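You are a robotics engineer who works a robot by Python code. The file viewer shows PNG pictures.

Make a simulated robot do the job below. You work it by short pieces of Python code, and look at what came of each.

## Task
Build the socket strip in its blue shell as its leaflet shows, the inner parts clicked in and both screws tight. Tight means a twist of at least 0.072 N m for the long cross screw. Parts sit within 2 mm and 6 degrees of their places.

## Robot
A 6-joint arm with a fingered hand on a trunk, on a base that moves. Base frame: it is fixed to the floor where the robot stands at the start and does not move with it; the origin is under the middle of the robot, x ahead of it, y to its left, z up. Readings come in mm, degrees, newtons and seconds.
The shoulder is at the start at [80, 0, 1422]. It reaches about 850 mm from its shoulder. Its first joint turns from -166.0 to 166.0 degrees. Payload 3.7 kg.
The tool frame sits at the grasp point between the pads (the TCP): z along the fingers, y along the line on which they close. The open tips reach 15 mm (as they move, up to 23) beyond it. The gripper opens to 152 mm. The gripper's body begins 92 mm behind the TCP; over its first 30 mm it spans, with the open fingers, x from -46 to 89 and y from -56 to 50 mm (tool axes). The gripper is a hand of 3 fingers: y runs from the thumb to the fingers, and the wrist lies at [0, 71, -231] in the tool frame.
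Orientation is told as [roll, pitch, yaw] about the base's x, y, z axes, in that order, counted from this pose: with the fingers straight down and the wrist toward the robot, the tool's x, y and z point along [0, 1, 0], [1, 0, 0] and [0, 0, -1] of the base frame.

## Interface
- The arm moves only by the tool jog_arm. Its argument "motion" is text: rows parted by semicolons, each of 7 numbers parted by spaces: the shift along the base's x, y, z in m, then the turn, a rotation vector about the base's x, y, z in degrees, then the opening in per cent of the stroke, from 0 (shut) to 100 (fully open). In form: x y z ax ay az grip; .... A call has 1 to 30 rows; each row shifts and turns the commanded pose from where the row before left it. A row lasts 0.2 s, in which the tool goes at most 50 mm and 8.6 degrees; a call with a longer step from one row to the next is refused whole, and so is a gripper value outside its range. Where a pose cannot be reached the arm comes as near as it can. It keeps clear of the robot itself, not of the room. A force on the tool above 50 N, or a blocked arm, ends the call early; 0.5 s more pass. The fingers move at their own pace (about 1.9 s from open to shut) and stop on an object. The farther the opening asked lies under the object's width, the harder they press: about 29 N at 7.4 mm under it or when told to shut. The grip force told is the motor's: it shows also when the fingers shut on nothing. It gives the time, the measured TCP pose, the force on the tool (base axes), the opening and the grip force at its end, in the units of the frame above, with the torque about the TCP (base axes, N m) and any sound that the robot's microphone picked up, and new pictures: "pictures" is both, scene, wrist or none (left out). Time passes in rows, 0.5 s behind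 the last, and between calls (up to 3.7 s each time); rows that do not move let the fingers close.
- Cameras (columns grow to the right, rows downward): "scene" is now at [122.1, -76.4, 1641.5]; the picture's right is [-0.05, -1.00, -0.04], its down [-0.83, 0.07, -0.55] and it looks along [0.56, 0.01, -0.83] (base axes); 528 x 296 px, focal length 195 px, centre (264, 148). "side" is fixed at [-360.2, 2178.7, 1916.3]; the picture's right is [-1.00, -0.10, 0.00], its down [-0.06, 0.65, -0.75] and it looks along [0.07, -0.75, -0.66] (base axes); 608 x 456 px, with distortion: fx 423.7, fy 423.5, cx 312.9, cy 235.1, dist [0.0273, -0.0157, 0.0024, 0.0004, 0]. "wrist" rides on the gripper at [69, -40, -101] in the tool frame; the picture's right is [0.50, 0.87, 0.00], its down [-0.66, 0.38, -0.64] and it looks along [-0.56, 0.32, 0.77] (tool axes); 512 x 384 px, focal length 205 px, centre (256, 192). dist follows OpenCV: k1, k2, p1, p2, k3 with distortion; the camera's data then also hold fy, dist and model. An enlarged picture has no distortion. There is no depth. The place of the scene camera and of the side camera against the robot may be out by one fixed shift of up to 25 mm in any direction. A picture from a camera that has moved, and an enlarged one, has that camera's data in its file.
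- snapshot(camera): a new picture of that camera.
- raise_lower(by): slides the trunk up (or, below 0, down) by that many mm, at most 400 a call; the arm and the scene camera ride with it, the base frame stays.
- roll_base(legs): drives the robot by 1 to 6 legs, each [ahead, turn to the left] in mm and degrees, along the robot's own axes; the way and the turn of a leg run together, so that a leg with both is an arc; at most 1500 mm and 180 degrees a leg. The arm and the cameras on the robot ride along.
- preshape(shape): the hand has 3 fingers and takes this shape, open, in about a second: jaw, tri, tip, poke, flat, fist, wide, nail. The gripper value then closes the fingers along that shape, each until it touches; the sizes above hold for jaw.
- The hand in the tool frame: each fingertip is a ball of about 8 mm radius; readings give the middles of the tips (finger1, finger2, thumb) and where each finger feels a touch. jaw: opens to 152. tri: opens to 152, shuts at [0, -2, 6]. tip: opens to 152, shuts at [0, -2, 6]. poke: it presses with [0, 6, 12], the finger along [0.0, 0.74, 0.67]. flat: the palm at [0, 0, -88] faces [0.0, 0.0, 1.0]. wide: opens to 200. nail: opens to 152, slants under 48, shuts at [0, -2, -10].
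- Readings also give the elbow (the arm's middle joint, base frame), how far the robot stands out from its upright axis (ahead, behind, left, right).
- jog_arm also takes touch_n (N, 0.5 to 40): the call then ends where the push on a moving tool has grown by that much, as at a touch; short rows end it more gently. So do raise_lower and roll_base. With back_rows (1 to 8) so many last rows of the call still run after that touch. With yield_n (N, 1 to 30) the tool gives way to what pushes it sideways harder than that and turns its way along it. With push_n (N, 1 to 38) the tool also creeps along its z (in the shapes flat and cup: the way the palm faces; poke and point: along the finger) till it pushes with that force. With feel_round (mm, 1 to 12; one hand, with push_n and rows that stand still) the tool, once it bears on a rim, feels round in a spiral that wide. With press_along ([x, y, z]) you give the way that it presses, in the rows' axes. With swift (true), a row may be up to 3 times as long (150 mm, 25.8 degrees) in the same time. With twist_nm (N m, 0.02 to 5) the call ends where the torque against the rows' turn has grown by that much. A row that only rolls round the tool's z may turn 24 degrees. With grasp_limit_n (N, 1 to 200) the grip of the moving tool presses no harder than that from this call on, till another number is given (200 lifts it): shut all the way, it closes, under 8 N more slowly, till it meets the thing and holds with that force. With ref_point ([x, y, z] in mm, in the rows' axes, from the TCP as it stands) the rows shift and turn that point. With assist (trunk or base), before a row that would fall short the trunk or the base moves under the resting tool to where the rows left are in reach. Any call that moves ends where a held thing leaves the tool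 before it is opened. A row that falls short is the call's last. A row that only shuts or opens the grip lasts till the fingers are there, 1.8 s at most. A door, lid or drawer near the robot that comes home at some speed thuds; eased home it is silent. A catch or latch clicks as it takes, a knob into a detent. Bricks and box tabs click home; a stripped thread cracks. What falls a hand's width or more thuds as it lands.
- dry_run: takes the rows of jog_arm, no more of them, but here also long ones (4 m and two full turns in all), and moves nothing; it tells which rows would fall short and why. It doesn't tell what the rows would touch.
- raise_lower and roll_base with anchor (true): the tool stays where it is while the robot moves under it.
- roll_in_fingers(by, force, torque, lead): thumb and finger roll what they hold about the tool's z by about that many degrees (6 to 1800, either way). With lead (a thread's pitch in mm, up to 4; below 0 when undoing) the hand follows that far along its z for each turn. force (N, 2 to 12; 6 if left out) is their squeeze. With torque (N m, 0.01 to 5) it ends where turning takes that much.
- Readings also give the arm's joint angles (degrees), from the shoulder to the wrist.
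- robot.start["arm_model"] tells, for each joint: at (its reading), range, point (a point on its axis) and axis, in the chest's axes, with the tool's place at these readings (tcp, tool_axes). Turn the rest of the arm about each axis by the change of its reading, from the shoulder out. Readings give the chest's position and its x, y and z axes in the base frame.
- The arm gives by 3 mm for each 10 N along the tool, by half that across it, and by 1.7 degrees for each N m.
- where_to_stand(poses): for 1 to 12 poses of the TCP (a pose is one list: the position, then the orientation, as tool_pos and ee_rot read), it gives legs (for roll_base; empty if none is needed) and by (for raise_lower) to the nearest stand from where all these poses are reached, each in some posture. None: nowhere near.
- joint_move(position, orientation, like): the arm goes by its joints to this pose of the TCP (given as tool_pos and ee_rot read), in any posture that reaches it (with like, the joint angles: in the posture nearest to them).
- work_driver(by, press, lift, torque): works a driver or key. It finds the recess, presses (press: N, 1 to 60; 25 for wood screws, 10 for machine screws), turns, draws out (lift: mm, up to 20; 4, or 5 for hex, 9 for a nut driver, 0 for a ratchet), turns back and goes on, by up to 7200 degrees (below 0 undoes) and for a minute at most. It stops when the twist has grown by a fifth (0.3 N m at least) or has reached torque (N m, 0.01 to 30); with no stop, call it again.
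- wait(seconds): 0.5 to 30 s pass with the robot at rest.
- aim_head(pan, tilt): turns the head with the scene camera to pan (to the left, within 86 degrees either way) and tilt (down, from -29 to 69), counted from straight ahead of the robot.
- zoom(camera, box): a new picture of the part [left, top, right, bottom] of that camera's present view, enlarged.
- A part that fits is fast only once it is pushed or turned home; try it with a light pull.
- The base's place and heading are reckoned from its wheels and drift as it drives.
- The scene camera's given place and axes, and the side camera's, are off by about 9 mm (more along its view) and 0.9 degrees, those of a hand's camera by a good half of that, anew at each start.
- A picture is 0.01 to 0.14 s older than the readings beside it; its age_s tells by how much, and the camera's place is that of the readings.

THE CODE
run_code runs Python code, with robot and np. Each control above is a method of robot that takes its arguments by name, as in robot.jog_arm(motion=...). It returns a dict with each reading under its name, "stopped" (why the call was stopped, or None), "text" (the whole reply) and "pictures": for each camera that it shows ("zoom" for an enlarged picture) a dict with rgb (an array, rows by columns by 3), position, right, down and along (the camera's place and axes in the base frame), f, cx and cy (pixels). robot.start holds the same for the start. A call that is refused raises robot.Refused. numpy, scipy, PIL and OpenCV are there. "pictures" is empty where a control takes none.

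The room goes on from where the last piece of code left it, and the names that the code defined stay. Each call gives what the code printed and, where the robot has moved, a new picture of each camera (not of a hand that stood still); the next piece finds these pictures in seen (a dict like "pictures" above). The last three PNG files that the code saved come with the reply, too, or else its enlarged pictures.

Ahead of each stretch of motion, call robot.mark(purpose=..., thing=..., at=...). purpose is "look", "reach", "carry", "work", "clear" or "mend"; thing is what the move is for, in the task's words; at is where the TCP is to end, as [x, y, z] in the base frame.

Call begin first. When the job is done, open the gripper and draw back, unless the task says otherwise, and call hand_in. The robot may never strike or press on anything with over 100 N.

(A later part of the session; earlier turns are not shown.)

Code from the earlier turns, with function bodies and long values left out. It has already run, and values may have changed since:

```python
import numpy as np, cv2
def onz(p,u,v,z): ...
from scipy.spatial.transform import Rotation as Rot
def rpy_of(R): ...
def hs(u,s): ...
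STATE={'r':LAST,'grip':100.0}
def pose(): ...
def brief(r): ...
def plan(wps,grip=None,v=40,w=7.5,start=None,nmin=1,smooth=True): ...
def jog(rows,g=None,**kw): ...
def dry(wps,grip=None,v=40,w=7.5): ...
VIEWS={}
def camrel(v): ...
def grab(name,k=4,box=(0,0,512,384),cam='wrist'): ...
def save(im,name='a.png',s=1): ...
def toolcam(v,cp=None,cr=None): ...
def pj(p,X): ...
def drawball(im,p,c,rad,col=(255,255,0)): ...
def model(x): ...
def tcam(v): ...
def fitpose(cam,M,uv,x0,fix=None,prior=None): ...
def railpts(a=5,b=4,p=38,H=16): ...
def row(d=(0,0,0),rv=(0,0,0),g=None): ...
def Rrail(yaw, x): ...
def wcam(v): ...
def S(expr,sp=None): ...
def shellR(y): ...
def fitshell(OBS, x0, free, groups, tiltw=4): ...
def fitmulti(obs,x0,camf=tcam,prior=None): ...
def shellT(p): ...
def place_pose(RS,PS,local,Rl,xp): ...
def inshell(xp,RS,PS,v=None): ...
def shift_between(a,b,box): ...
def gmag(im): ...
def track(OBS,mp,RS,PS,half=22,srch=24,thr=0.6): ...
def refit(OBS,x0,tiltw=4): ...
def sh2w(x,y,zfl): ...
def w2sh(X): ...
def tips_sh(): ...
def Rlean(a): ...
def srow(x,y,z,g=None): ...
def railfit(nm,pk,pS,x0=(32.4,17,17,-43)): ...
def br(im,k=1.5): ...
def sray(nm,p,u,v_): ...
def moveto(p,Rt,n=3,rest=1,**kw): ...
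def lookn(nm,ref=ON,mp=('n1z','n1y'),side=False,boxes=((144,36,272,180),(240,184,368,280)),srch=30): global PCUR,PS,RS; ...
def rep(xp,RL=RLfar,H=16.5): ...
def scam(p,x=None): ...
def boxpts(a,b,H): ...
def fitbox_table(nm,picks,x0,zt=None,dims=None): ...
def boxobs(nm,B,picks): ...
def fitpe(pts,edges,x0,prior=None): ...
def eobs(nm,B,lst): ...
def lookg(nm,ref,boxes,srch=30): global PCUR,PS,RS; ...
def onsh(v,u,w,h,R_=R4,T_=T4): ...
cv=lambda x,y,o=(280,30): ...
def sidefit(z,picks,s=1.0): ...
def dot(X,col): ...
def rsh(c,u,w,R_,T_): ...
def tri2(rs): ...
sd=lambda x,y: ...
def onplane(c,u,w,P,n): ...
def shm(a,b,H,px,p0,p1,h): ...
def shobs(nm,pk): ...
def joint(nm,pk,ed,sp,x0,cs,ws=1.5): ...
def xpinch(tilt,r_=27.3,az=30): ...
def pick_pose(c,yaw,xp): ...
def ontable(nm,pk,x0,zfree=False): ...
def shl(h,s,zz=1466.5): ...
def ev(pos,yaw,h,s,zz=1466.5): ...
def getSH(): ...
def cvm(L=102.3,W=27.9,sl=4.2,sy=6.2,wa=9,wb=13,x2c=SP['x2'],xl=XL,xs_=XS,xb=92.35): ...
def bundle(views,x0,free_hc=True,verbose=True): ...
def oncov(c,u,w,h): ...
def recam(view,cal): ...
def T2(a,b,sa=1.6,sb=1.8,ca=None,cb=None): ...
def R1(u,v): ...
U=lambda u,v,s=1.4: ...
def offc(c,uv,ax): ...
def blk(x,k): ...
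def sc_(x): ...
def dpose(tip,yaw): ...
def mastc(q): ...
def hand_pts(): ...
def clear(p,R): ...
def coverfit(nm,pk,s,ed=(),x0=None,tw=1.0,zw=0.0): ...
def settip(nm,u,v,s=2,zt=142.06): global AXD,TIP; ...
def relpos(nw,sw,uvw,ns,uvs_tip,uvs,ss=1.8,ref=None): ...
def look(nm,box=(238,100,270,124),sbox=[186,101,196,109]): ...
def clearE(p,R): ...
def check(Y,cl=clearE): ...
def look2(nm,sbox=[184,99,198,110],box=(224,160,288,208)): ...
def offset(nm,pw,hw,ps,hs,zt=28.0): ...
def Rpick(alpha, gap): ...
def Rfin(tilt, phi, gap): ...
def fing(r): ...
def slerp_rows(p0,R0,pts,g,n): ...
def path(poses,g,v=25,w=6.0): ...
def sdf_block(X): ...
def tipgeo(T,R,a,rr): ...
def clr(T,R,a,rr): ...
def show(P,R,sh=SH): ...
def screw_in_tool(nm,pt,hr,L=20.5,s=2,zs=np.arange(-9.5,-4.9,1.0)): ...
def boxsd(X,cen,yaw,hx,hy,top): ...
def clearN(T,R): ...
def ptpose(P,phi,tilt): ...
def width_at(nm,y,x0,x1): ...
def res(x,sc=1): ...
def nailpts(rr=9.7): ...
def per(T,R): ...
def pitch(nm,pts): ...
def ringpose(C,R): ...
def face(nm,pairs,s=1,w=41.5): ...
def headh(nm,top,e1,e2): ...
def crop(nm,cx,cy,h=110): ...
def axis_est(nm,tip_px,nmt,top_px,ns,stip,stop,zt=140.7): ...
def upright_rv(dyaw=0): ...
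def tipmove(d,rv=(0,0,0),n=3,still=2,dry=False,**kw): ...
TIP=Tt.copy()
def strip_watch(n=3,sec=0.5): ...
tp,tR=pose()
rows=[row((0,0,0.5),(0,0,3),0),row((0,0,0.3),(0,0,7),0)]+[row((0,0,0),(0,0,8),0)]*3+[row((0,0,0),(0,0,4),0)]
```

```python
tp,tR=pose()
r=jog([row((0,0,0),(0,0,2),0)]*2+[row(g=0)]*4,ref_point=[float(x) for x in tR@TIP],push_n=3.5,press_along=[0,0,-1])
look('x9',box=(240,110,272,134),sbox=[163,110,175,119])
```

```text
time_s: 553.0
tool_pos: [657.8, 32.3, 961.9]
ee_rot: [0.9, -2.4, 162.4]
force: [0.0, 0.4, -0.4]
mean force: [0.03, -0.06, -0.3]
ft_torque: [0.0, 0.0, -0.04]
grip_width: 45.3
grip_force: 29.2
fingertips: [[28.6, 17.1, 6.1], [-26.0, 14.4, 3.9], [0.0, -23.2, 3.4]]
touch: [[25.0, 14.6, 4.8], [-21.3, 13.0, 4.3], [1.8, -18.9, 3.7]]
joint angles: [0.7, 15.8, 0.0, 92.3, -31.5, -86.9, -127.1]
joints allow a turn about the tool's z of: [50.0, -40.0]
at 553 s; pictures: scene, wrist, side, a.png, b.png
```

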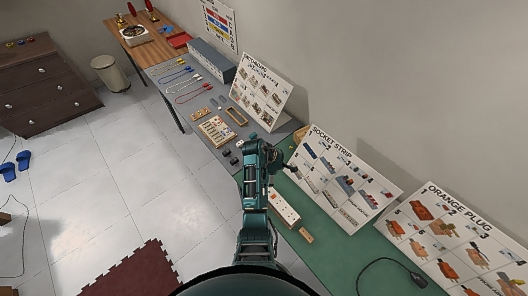

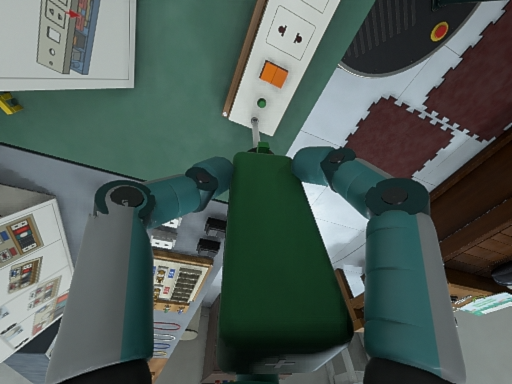

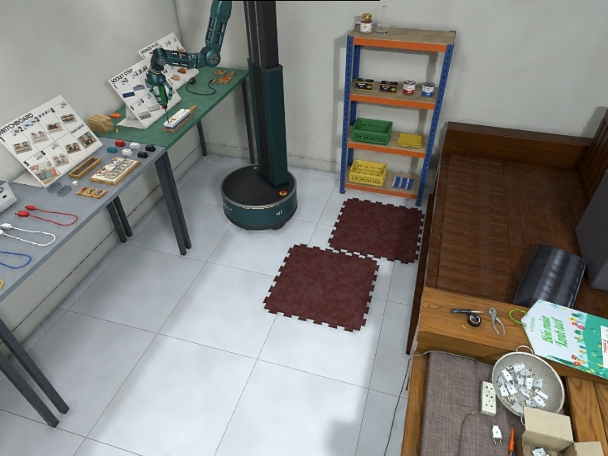

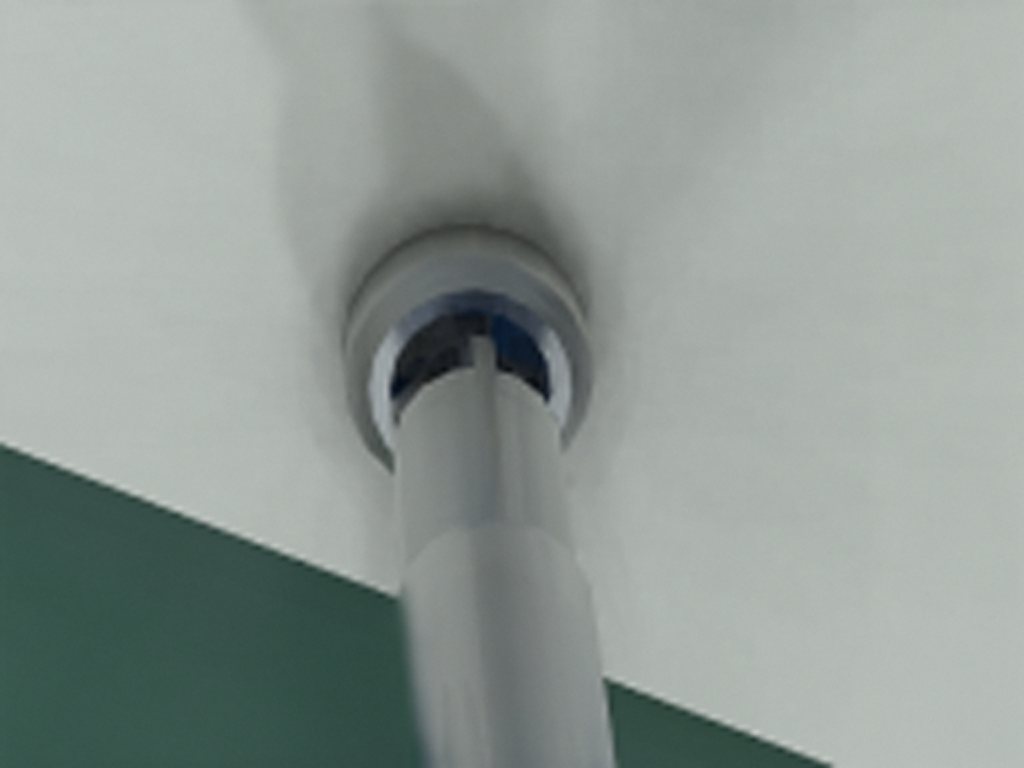

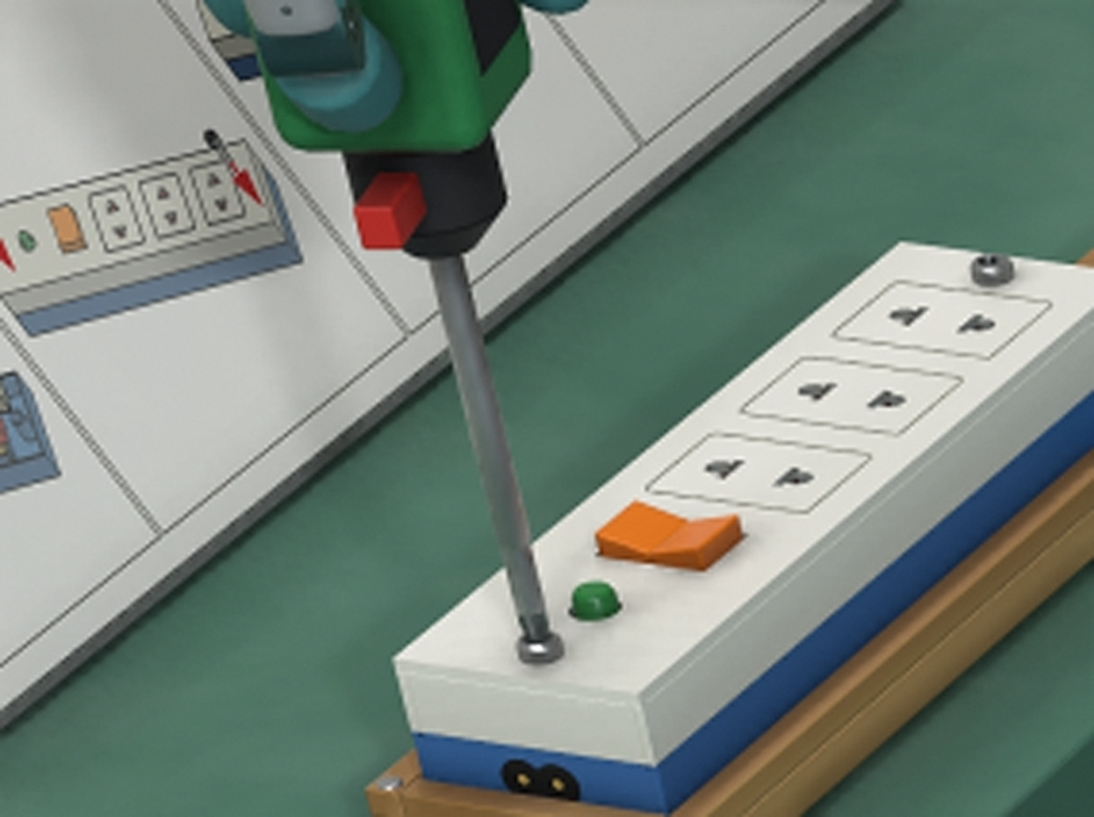

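```python
tp,tR=pose()
r=jog([row((0,0,0),(0,0,-0.8),0)]*25,ref_point=[float(x) for x in tR@TIP],push_n=4,press_along=[0,0,-1],twist_nm=0.15)
print([l for l in r['text'].split('\n') if 'sound' in l])
look('x10',box=(240,110,272,134),sbox=[163,110,175,119])
```

```text
time_s: 559.0
tool_pos: [656.5, 32.1, 961.5]
ee_rot: [0.8, -2.1, 150.7]
force: [-0.1, 0.3, -1.9]
ft_torque: [-0.02, 0.02, 0.14]
grip_width: 45.2
grip_force: 28.7
fingertips: [[28.6, 17.1, 6.1], [-26.0, 14.4, 3.9], [0.0, -23.2, 3.4]]
touch: [[25.6, 15.3, 4.7], [-21.1, 13.1, 4.0], [1.6, -18.1, 3.7]]
joint angles: [-0.2, 17.2, 0.0, 90.2, -35.5, -92.7, -116.8]
joints allow a turn about the tool's z of: [40.0, -50.0]
stopped in row 16: the torque grew by the amount asked; the commanded pose is now the measured one
[]
at 559 s; pictures: scene, wrist, side, a.png, b.png
```

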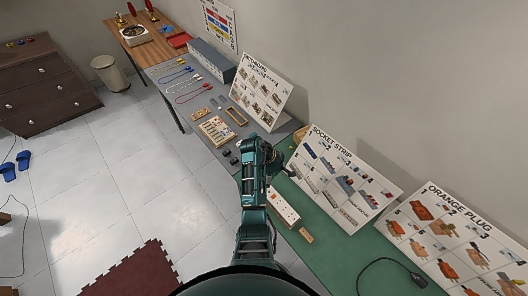

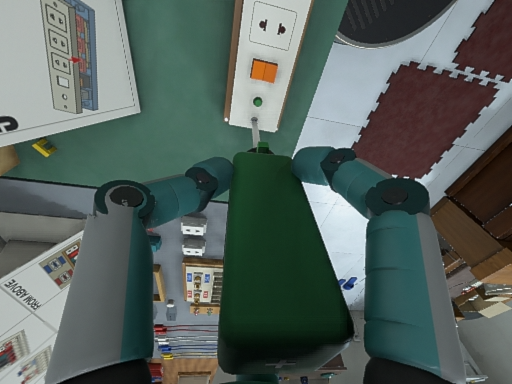

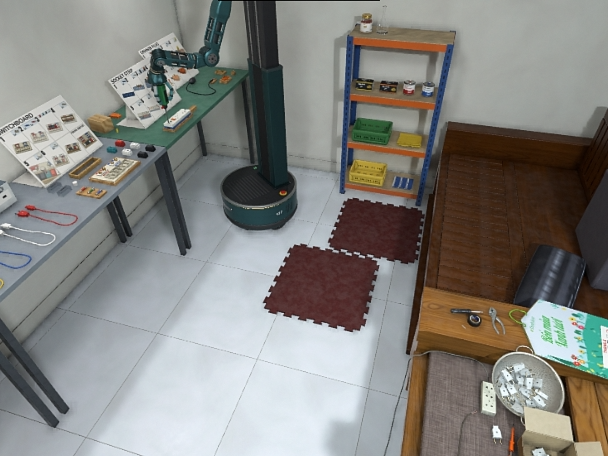

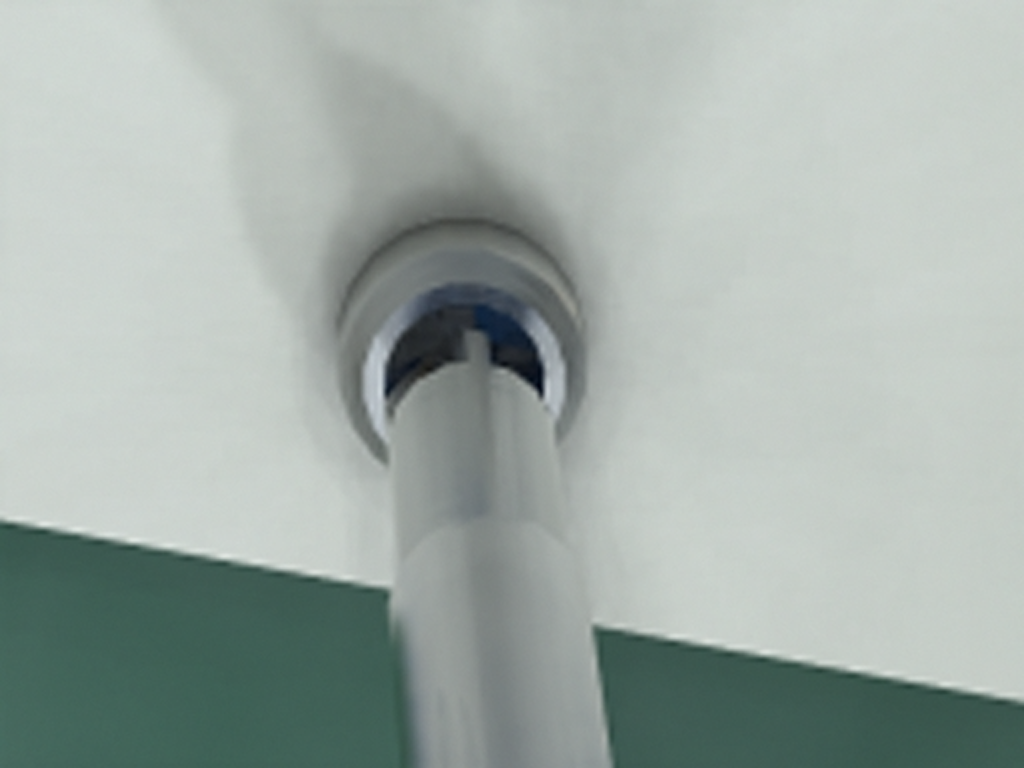

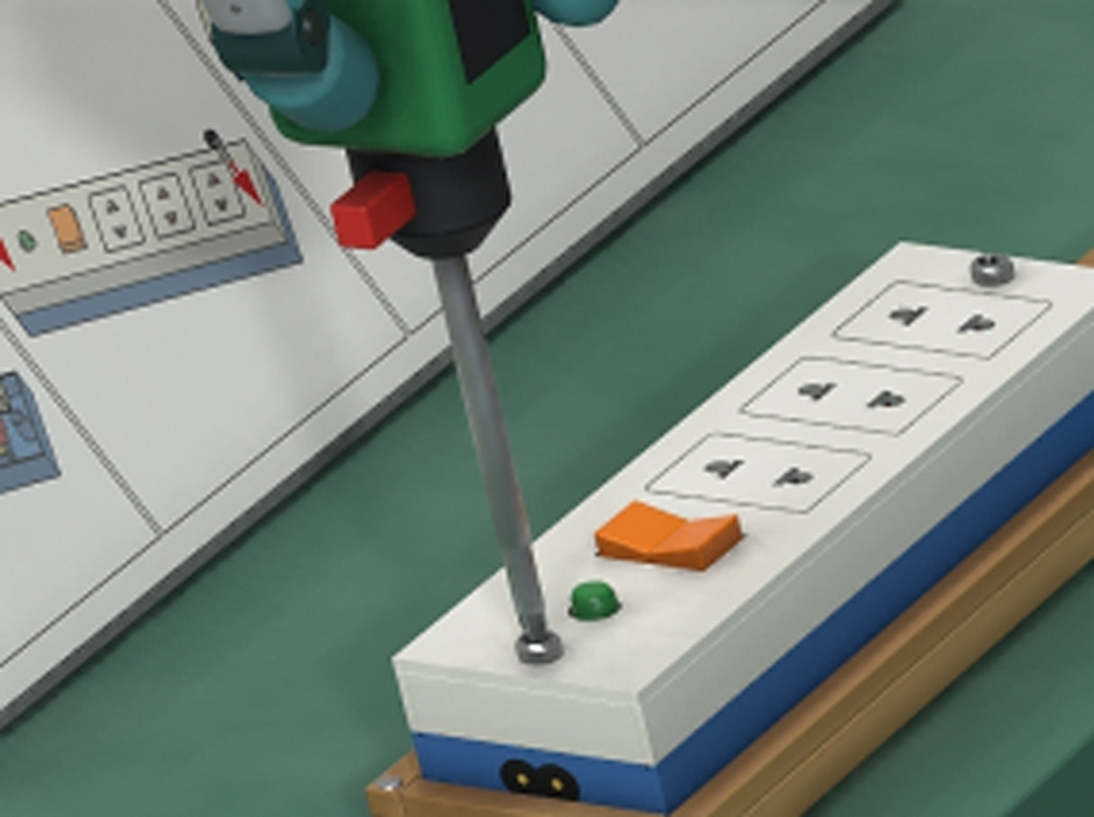

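```python
tp,tR=pose();rr=tR@TIP/1000
for i in range(2):
    r=robot.wait(seconds=0.5);STATE['r']=r
    F=np.array(r['force'])-[0,0,-3.2];tq=np.array(r['ft_torque'])
    print(r['time_s'],r['force'],r['ft_torque'],'twist about bit',(tq-np.cross(rr,F))[2].round(3))
print(r['text'])
```

```text
559.5 [0.2, 0.1, -1.0] [0.0, -0.01, 0.14] twist about bit 0.142
560.0 [-0.4, 0.0, -2.1] [-0.04, -0.01, 0.12] twist about bit 0.116
time_s: 560.0
tool_pos: [656.6, 32.1, 961.6]
ee_rot: [0.8, -2.1, 150.7]
force: [-0.4, 0.0, -2.1]
mean force: [0.01, -0.24, -1.84]
ft_torque: [-0.04, -0.01, 0.12]
grip_width: 45.2
grip_force: 28.7
shape: jaw
fingertips: [[28.6, 17.1, 6.1], [-26.0, 14.4, 3.9], [0.0, -23.2, 3.4]]
touch: [[24.5, 15.0, 5.3], [-20.9, 12.9, 4.1], [2.0, -18.4, 5.0]]
joint angles: [-0.2, 17.2, 0.0, 90.2, -35.6, -92.7, -116.7]
elbow: [409.0, -102.2, 1149.7]
trunk travel left (down, up): [-826.0, 14.0]
robot x, y, heading: [242.7, -245.6, 41.1]
stands out: [549.0, 268.0, 304.0, 304.0]
chest position: [244.6, -246.0, 1465.8]
chest axes: [[0.7581, 0.6522, -0.0002], [-0.6522, 0.7581, 0.0], [0.0002, 0.0001, 1.0]]
head pan, tilt: [-2.8, 56.2]
at 560 s; pictures: scene, wrist, side
```

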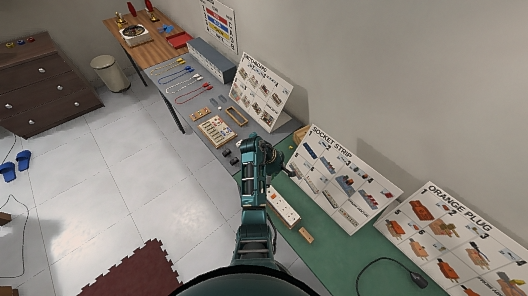

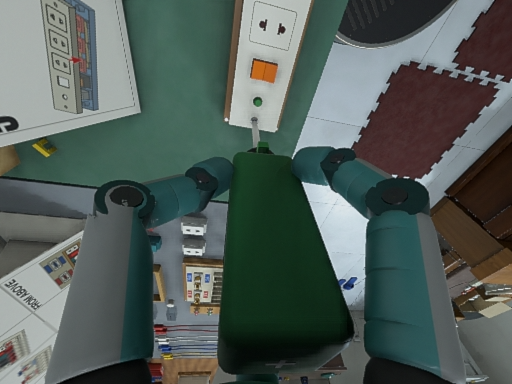

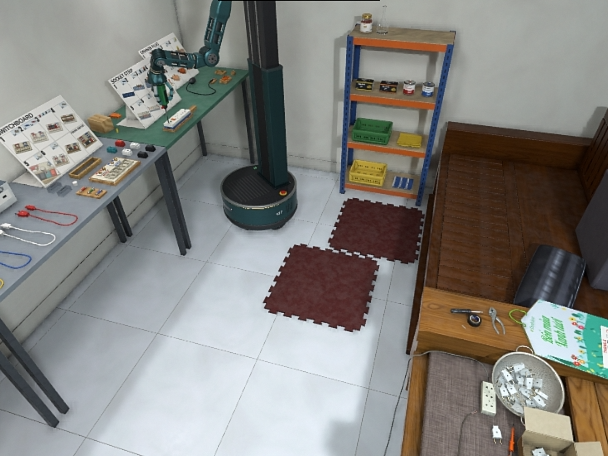

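```python
tp,tR=pose()
rows0=[row((0,0,0.5),(0,0,2),0),row((0,0,2),(0,0,1),0),row((0,0,5),g=0)]
R1=Rot.from_euler('z',3,degrees=True).as_matrix()@tR
w=[((656,30,1000),(1.4,-2.4,153)),((650,-58,1025),(1.4,-2.4,150))]
rows,Y,g=plan(w,grip=0,v=28,start=(tp+[0,0,7.5],R1))
check(Y,clear)
d=robot.dry_run(motion='; '.join(rows0+rows))['text'].split('\n')[0];print(d)
if d.startswith('every row'):
    robot.mark(purpose='carry',thing='electric driver, back to its block',at=[650,-58,1025])
    r=jog(rows0+rows+[row(g=0)]*2)
    v=grab('y0',4,(192,20,320,212));save(v['rgb'],'a.png',1.5)
    z=robot.zoom(camera='side',box=[158,100,202,133])['pictures']['zoom'];VIEWS['y0s']=z;save(z['rgb'],'b.png',2)
```

```text
[657.  32. 969. 154.] [   0.   17.   92.  -35.  -93. -120.] m 22 mast 224 leaf 139
[656.  31. 981. 153.] [   0.   18.   94.  -35.  -95. -122.] m 20 mast 227 leaf 144
[ 656.   23. 1001.  153.] [   1.   18.   98.  -35.  -99. -124.] m 16 mast 229 leaf 152
[ 654.    1. 1008.  152.] [   4.   16.  103.  -35. -100. -127.] m 15 mast 219 leaf 154
[ 652.  -23. 1015.  151.] [   6.   14.  107.  -34. -101. -130.] m 14 mast 208 leaf 155
[ 651.  -46. 1022.  150.] [   9.   13.  111.  -34. -102. -133.] m 13 mast 198 leaf 157
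[ 650.  -58. 1025.  150.] [  11.   12.  113.  -33. -102. -134.] m 13 mast 194 leaf 157
every row is in reach
time_s: 562.8
tool_pos: [650.0, -58.0, 1022.2]
ee_rot: [1.3, -2.3, 150.1]
force: [-0.6, 0.1, -2.6]
mean force: [-0.09, 0.1, -3.17]
ft_torque: [-0.03, 0.0, -0.01]
grip_width: 45.2
grip_force: 29.0
fingertips: [[28.6, 17.1, 6.1], [-26.0, 14.4, 3.9], [0.0, -23.2, 3.4]]
touch: [[24.0, 15.3, 5.3], [-21.4, 13.1, 4.1], [2.5, -19.0, 3.7]]
joint angles: [10.6, 11.8, 0.0, 112.5, -33.3, -101.9, -134.2]
joints allow a turn about the tool's z of: [20.0, -40.0]
at 563 s; pictures: scene, wrist, side, a.png, b.png
```

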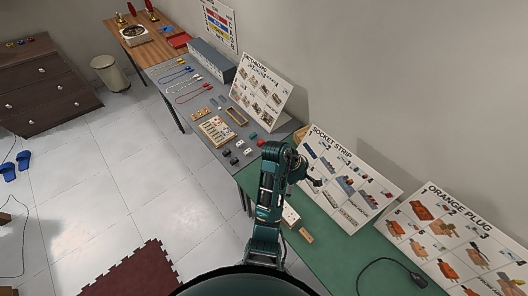

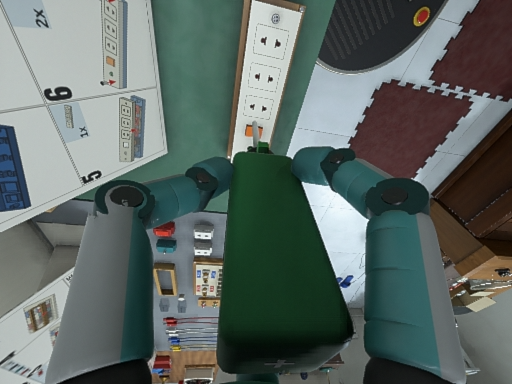

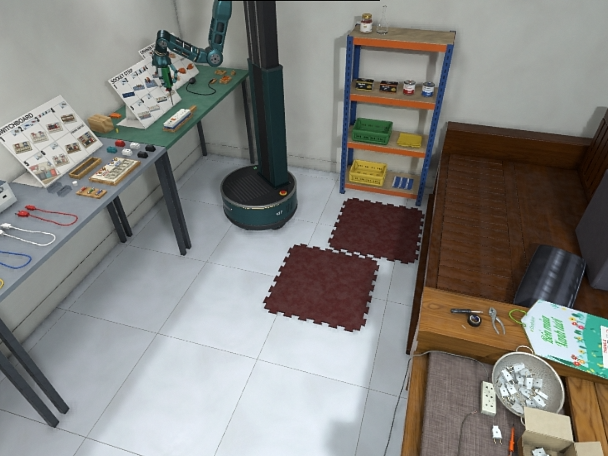

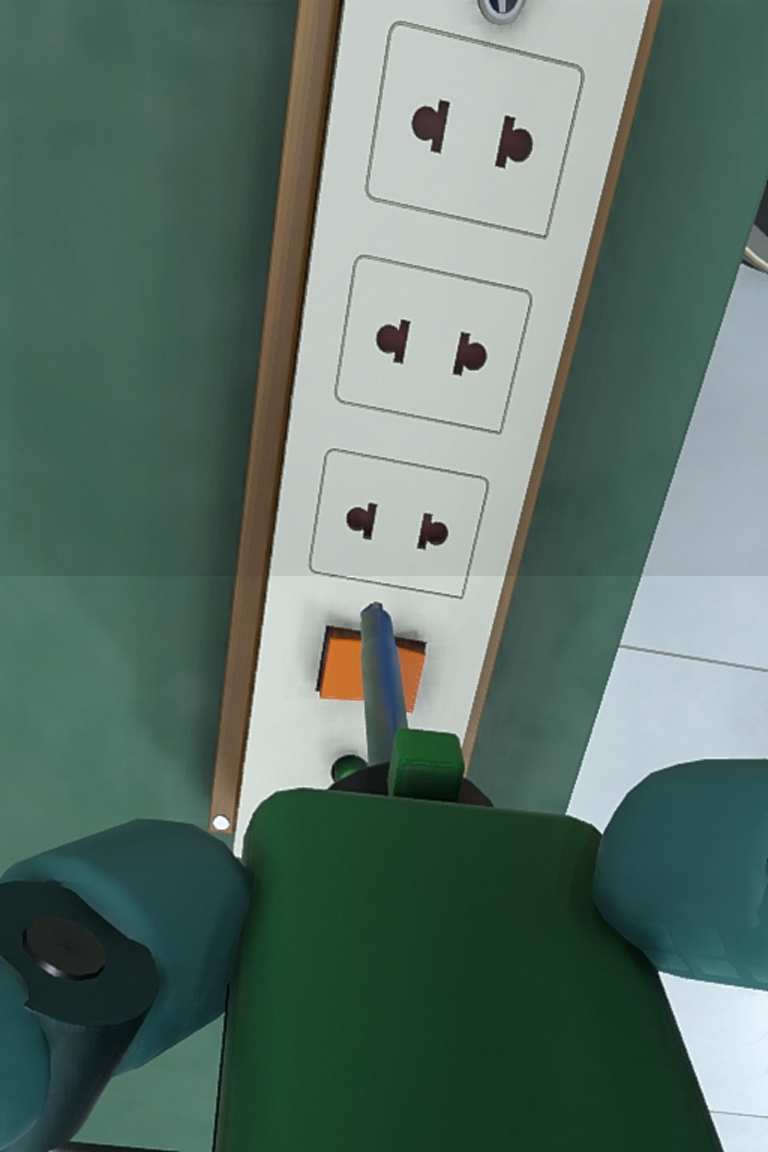

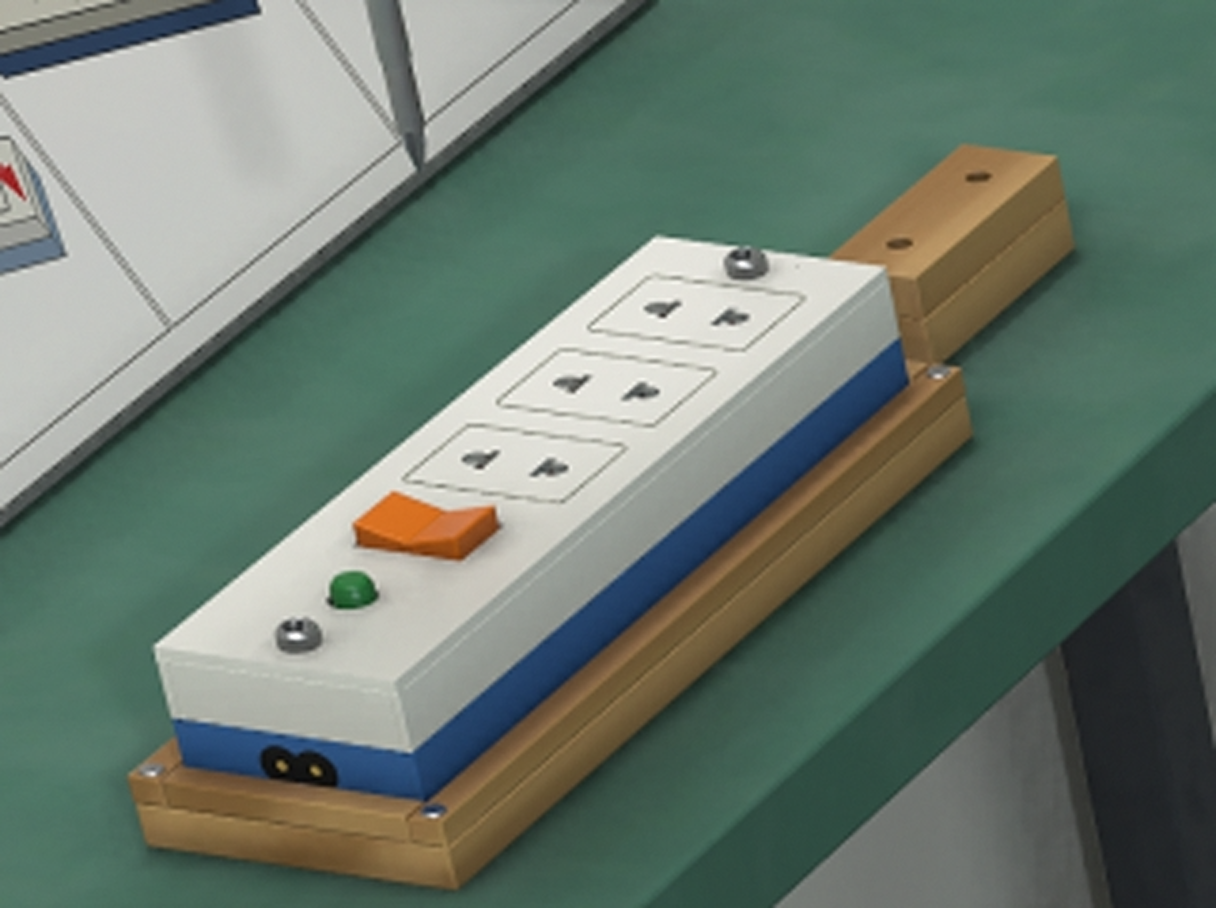

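```python
tp,tR=pose();h=np.radians(41.1)
cl=[round(clear(tp+s*np.array([np.cos(h),np.sin(h),0]),tR)) for s in range(0,260,15)];print(cl)
if min(cl)>20:
    robot.mark(purpose='carry',thing='electric driver, back to its block',at=[842,110,1022])
    r=robot.roll_base(legs=[[255,0]]);STATE['r']=r;brief(r);SH,HD=getSH();print(SH,HD)
    v=grab('y1',2,(0,0,512,384));save(v['rgb'],'a.png',1)
    z=robot.zoom(camera='side',box=[70,60,190,150])['pictures']['zoom'];VIEWS['y1s']=z;save(z['rgb'],'b.png',2)
```

```text
[156, 148, 140, 132, 124, 115, 107, 99, 91, 83, 74, 67, 61, 58, 58, 60, 61, 64]
time_s: 565.2
tool_pos: [842.6, 106.7, 1023.8]
ee_rot: [1.3, -2.4, 149.9]
force: [-0.8, -0.7, -2.9]
ft_torque: [-0.02, -0.04, 0.03]
grip_width: 45.2
grip_force: 28.9
fingertips: [[28.6, 17.1, 6.1], [-26.0, 14.4, 3.9], [0.0, -23.2, 3.4]]
touch: [[24.2, 14.7, 5.3], [-20.8, 12.3, 3.9], [2.6, -18.6, 4.1]]
joint angles: [10.6, 11.8, 0.0, 112.5, -33.3, -102.0, -134.2]
[ 498.    -28.14 1464.  ] 40.5
at 565 s; pictures: scene, wrist, side, a.png, b.png
```

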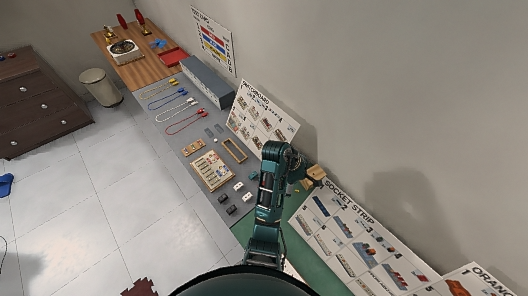

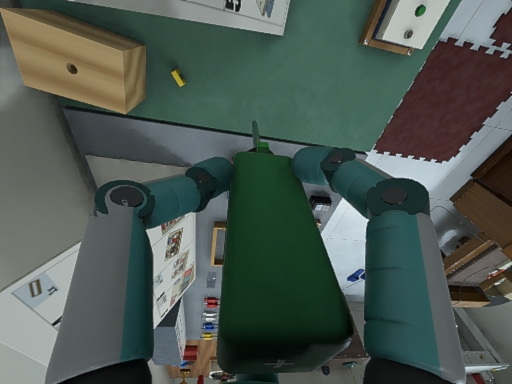

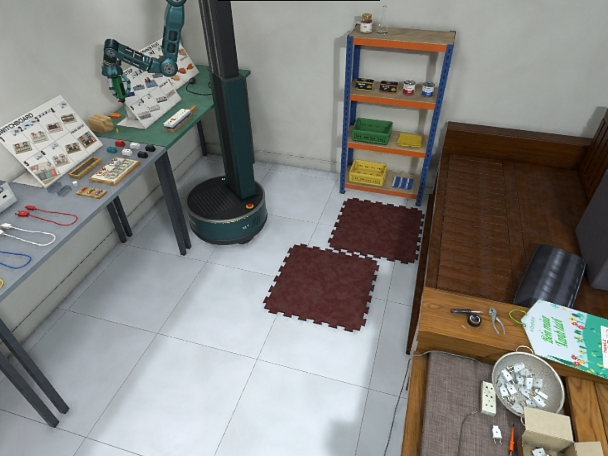

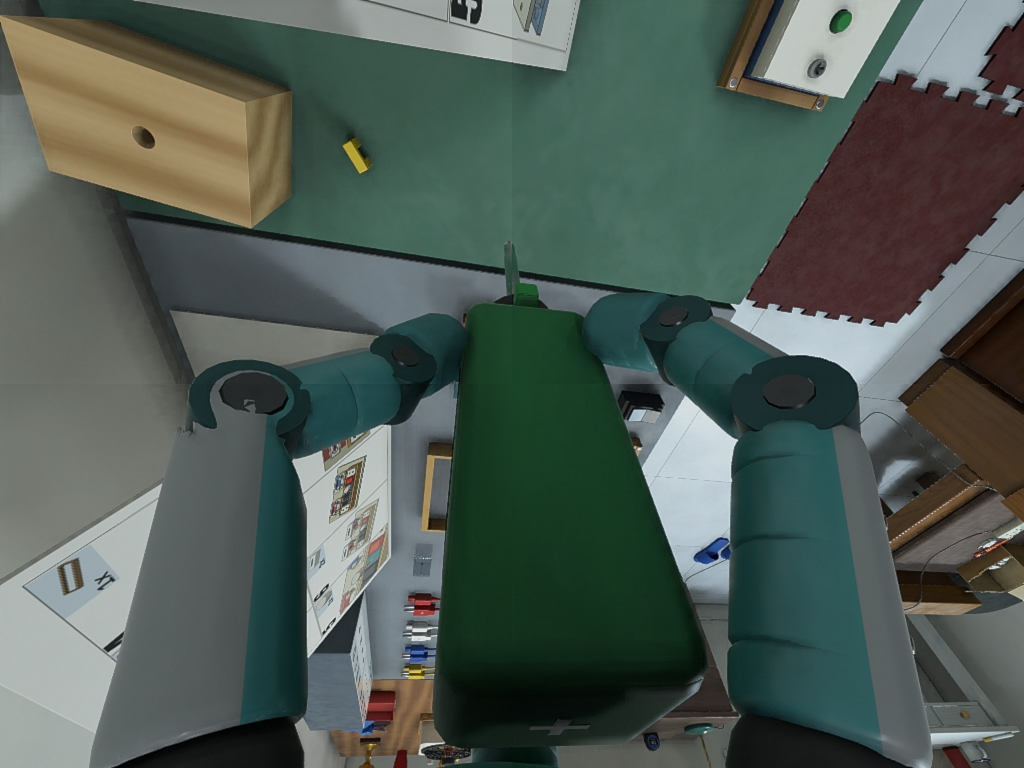

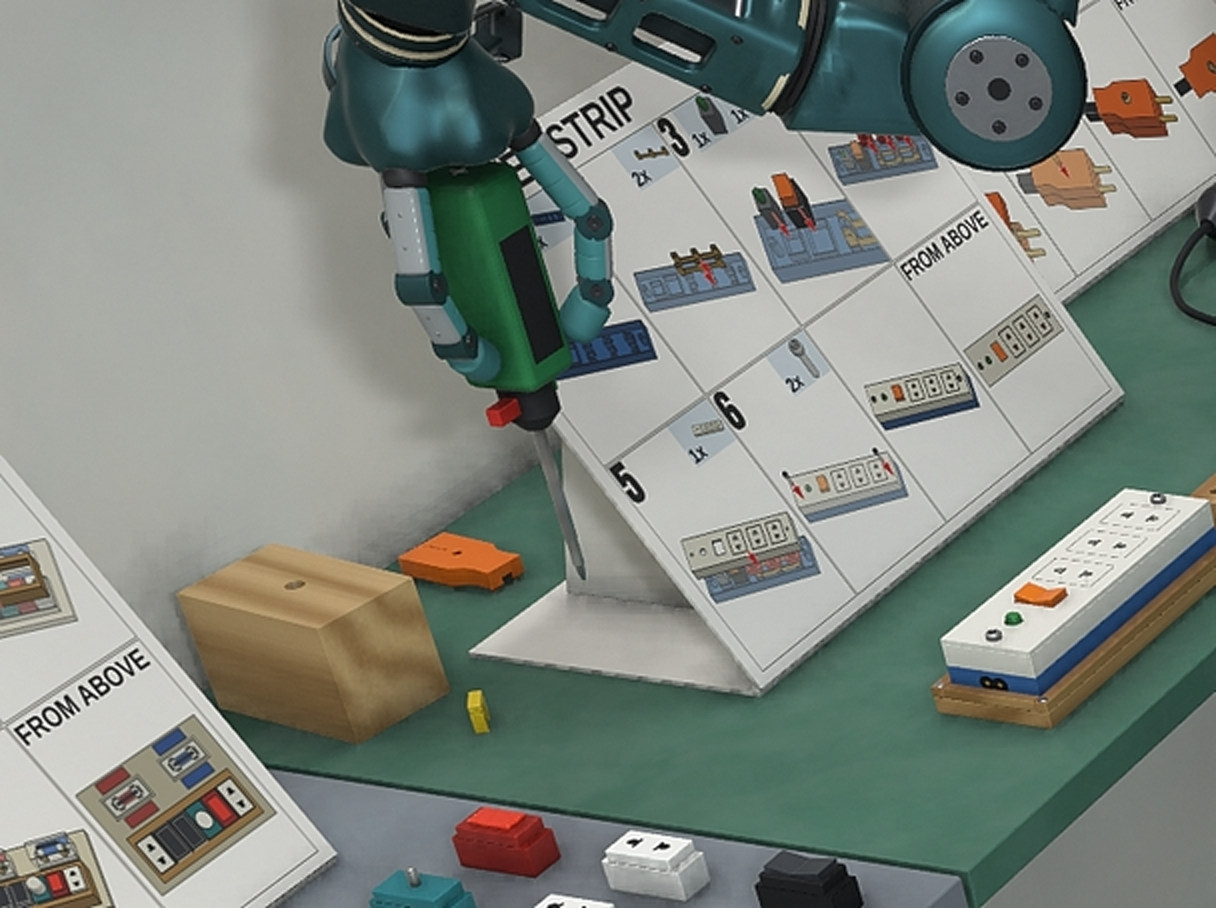

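```python
H=onz(wcam(VIEWS['y1']),143,137,850);print('hole',H)
look('y1t',box=(240,110,272,134),sbox=[85,100,115,122])
P,R=dpose((H[0],H[1],868),132);print(P,rpy_of(R))
e=lambda y:(1.4,-2.4,y)
w=[((930,112,1058),e(142)),((1018,100,1058),e(135)),((P[0],P[1]+3,1045),e(132)),(P,rpy_of(R))]
rows,Y,g=plan(w,grip=0,v=32);check(Y,clear)
print(robot.dry_run(motion='; '.join(rows))['text'].split('\n')[0])
```

```text
hole [1038.29   65.13  850.  ]
[1040.81   55.74 1008.61] [  1.4   -2.39 131.97]
[ 843.  107. 1024.  150.] [  11.   12.  113.  -33. -102. -134.] m 13 mast 193 leaf 61
[ 856.  108. 1029.  149.] [  11.   14.  110.  -34. -103. -134.] m 12 mast 207 leaf 59
[ 884.  109. 1040.  146.] [  13.   19.  105.  -34. -103. -133.] m 12 mast 233 leaf 54
[ 912.  111. 1051.  144.] [  14.   24.  100.  -34. -103. -132.] m 12 mast 258 leaf 55
[ 940.  111. 1058.  141.] [  16.   29.   93.  -34. -101. -130.] m 14 mast 280 leaf 60
[ 970.  107. 1058.  139.] [  18.   34.   85.  -34.  -99. -128.] m 16 mast 299 leaf 61
[ 999.  103. 1058.  136.] [  20.   38.   75.  -34.  -95. -125.] m 20 mast 317 leaf 64
[1023.   90. 1055.  134.] [  22.   42.   67.  -34.  -92. -122.] m 23 mast 329 leaf 60
[1037.   66. 1046.  133.] [  25.   43.   63.  -34.  -89. -122.] m 26 mast 329 leaf 48
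[1041.   57. 1023.  132.] [  26.   43.   58.  -34.  -84. -119.] m 31 mast 326 leaf 38
[1041.   56. 1009.  132.] [  26.   43.   55.  -34.  -82. -118.] m 33 mast 325 leaf 34
every row is in reach
at 565 s; pictures: scene, wrist, side, a.png, b.png
```

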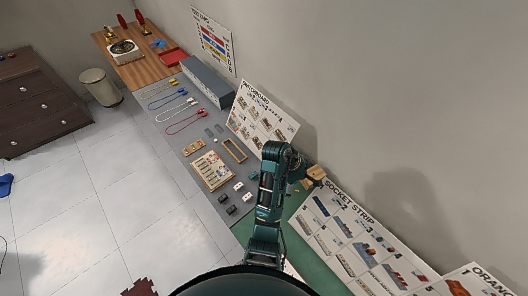

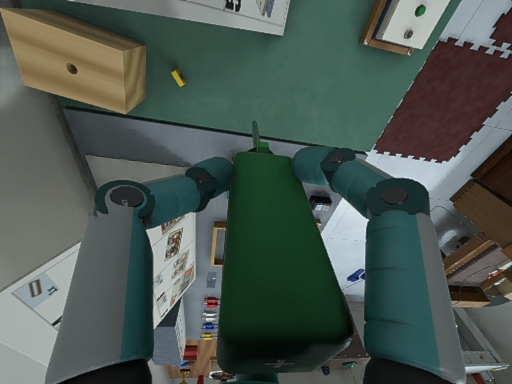

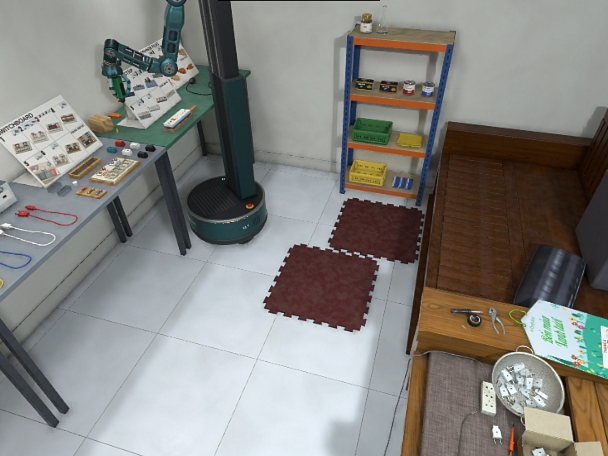

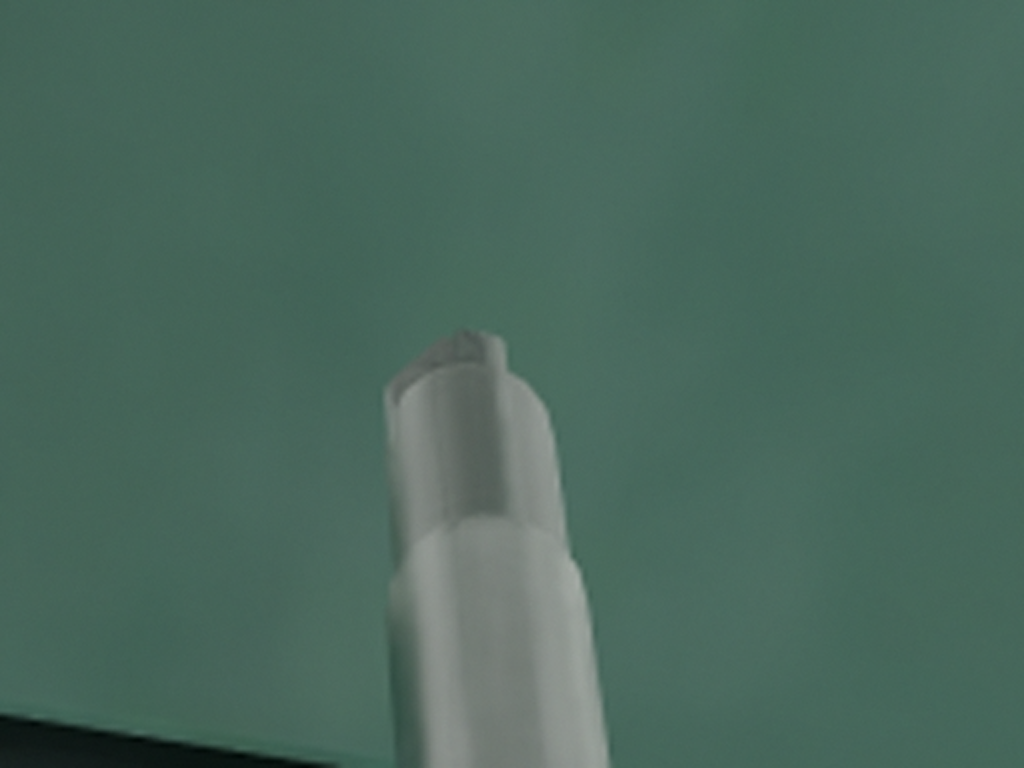

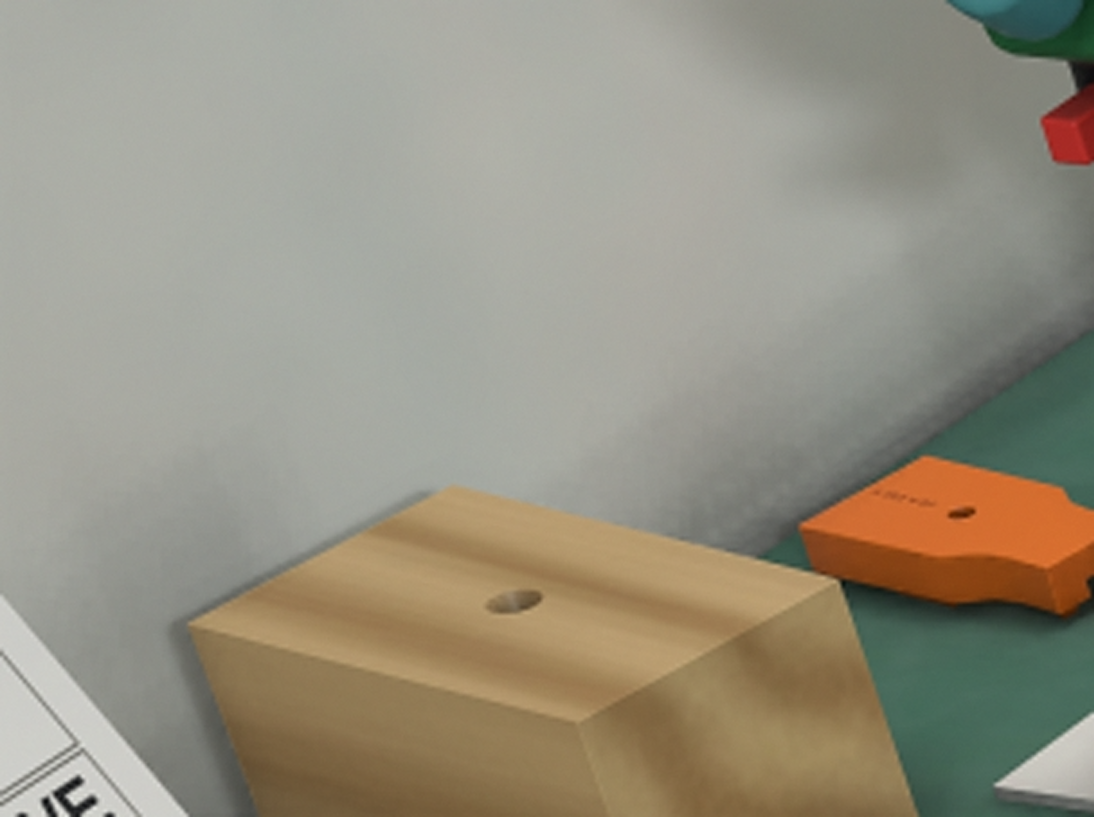

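```python
print([round(clear(P-[0,0,s],R)) for s in (0,20,40,60,83)])
robot.mark(purpose='carry',thing='electric driver, back to its block',at=[float(x) for x in P])
r=jog(rows+[row(g=0)]*2)
look('y2',box=(238,100,270,124),sbox=[85,95,115,117])
```

```text
[35, 37, 45, 46, 46]
time_s: 568.1
tool_pos: [1041.4, 57.1, 1006.9]
ee_rot: [1.3, -2.4, 132.2]
force: [0.9, 0.3, -3.2]
mean force: [0.26, 0.43, -3.41]
ft_torque: [0.0, -0.03, 0.02]
grip_width: 45.2
grip_force: 28.7
fingertips: [[28.6, 17.1, 6.1], [-26.0, 14.4, 3.9], [0.0, -23.2, 3.4]]
touch: [[23.8, 14.8, 4.7], [-20.7, 13.3, 4.1], [2.5, -18.6, 4.4]]
joint angles: [25.8, 43.3, 0.0, 54.3, -33.9, -80.9, -117.4]
joints allow a turn about the tool's z of: [30.0, -50.0]
at 568 s; pictures: scene, wrist, side, a.png, b.png
```

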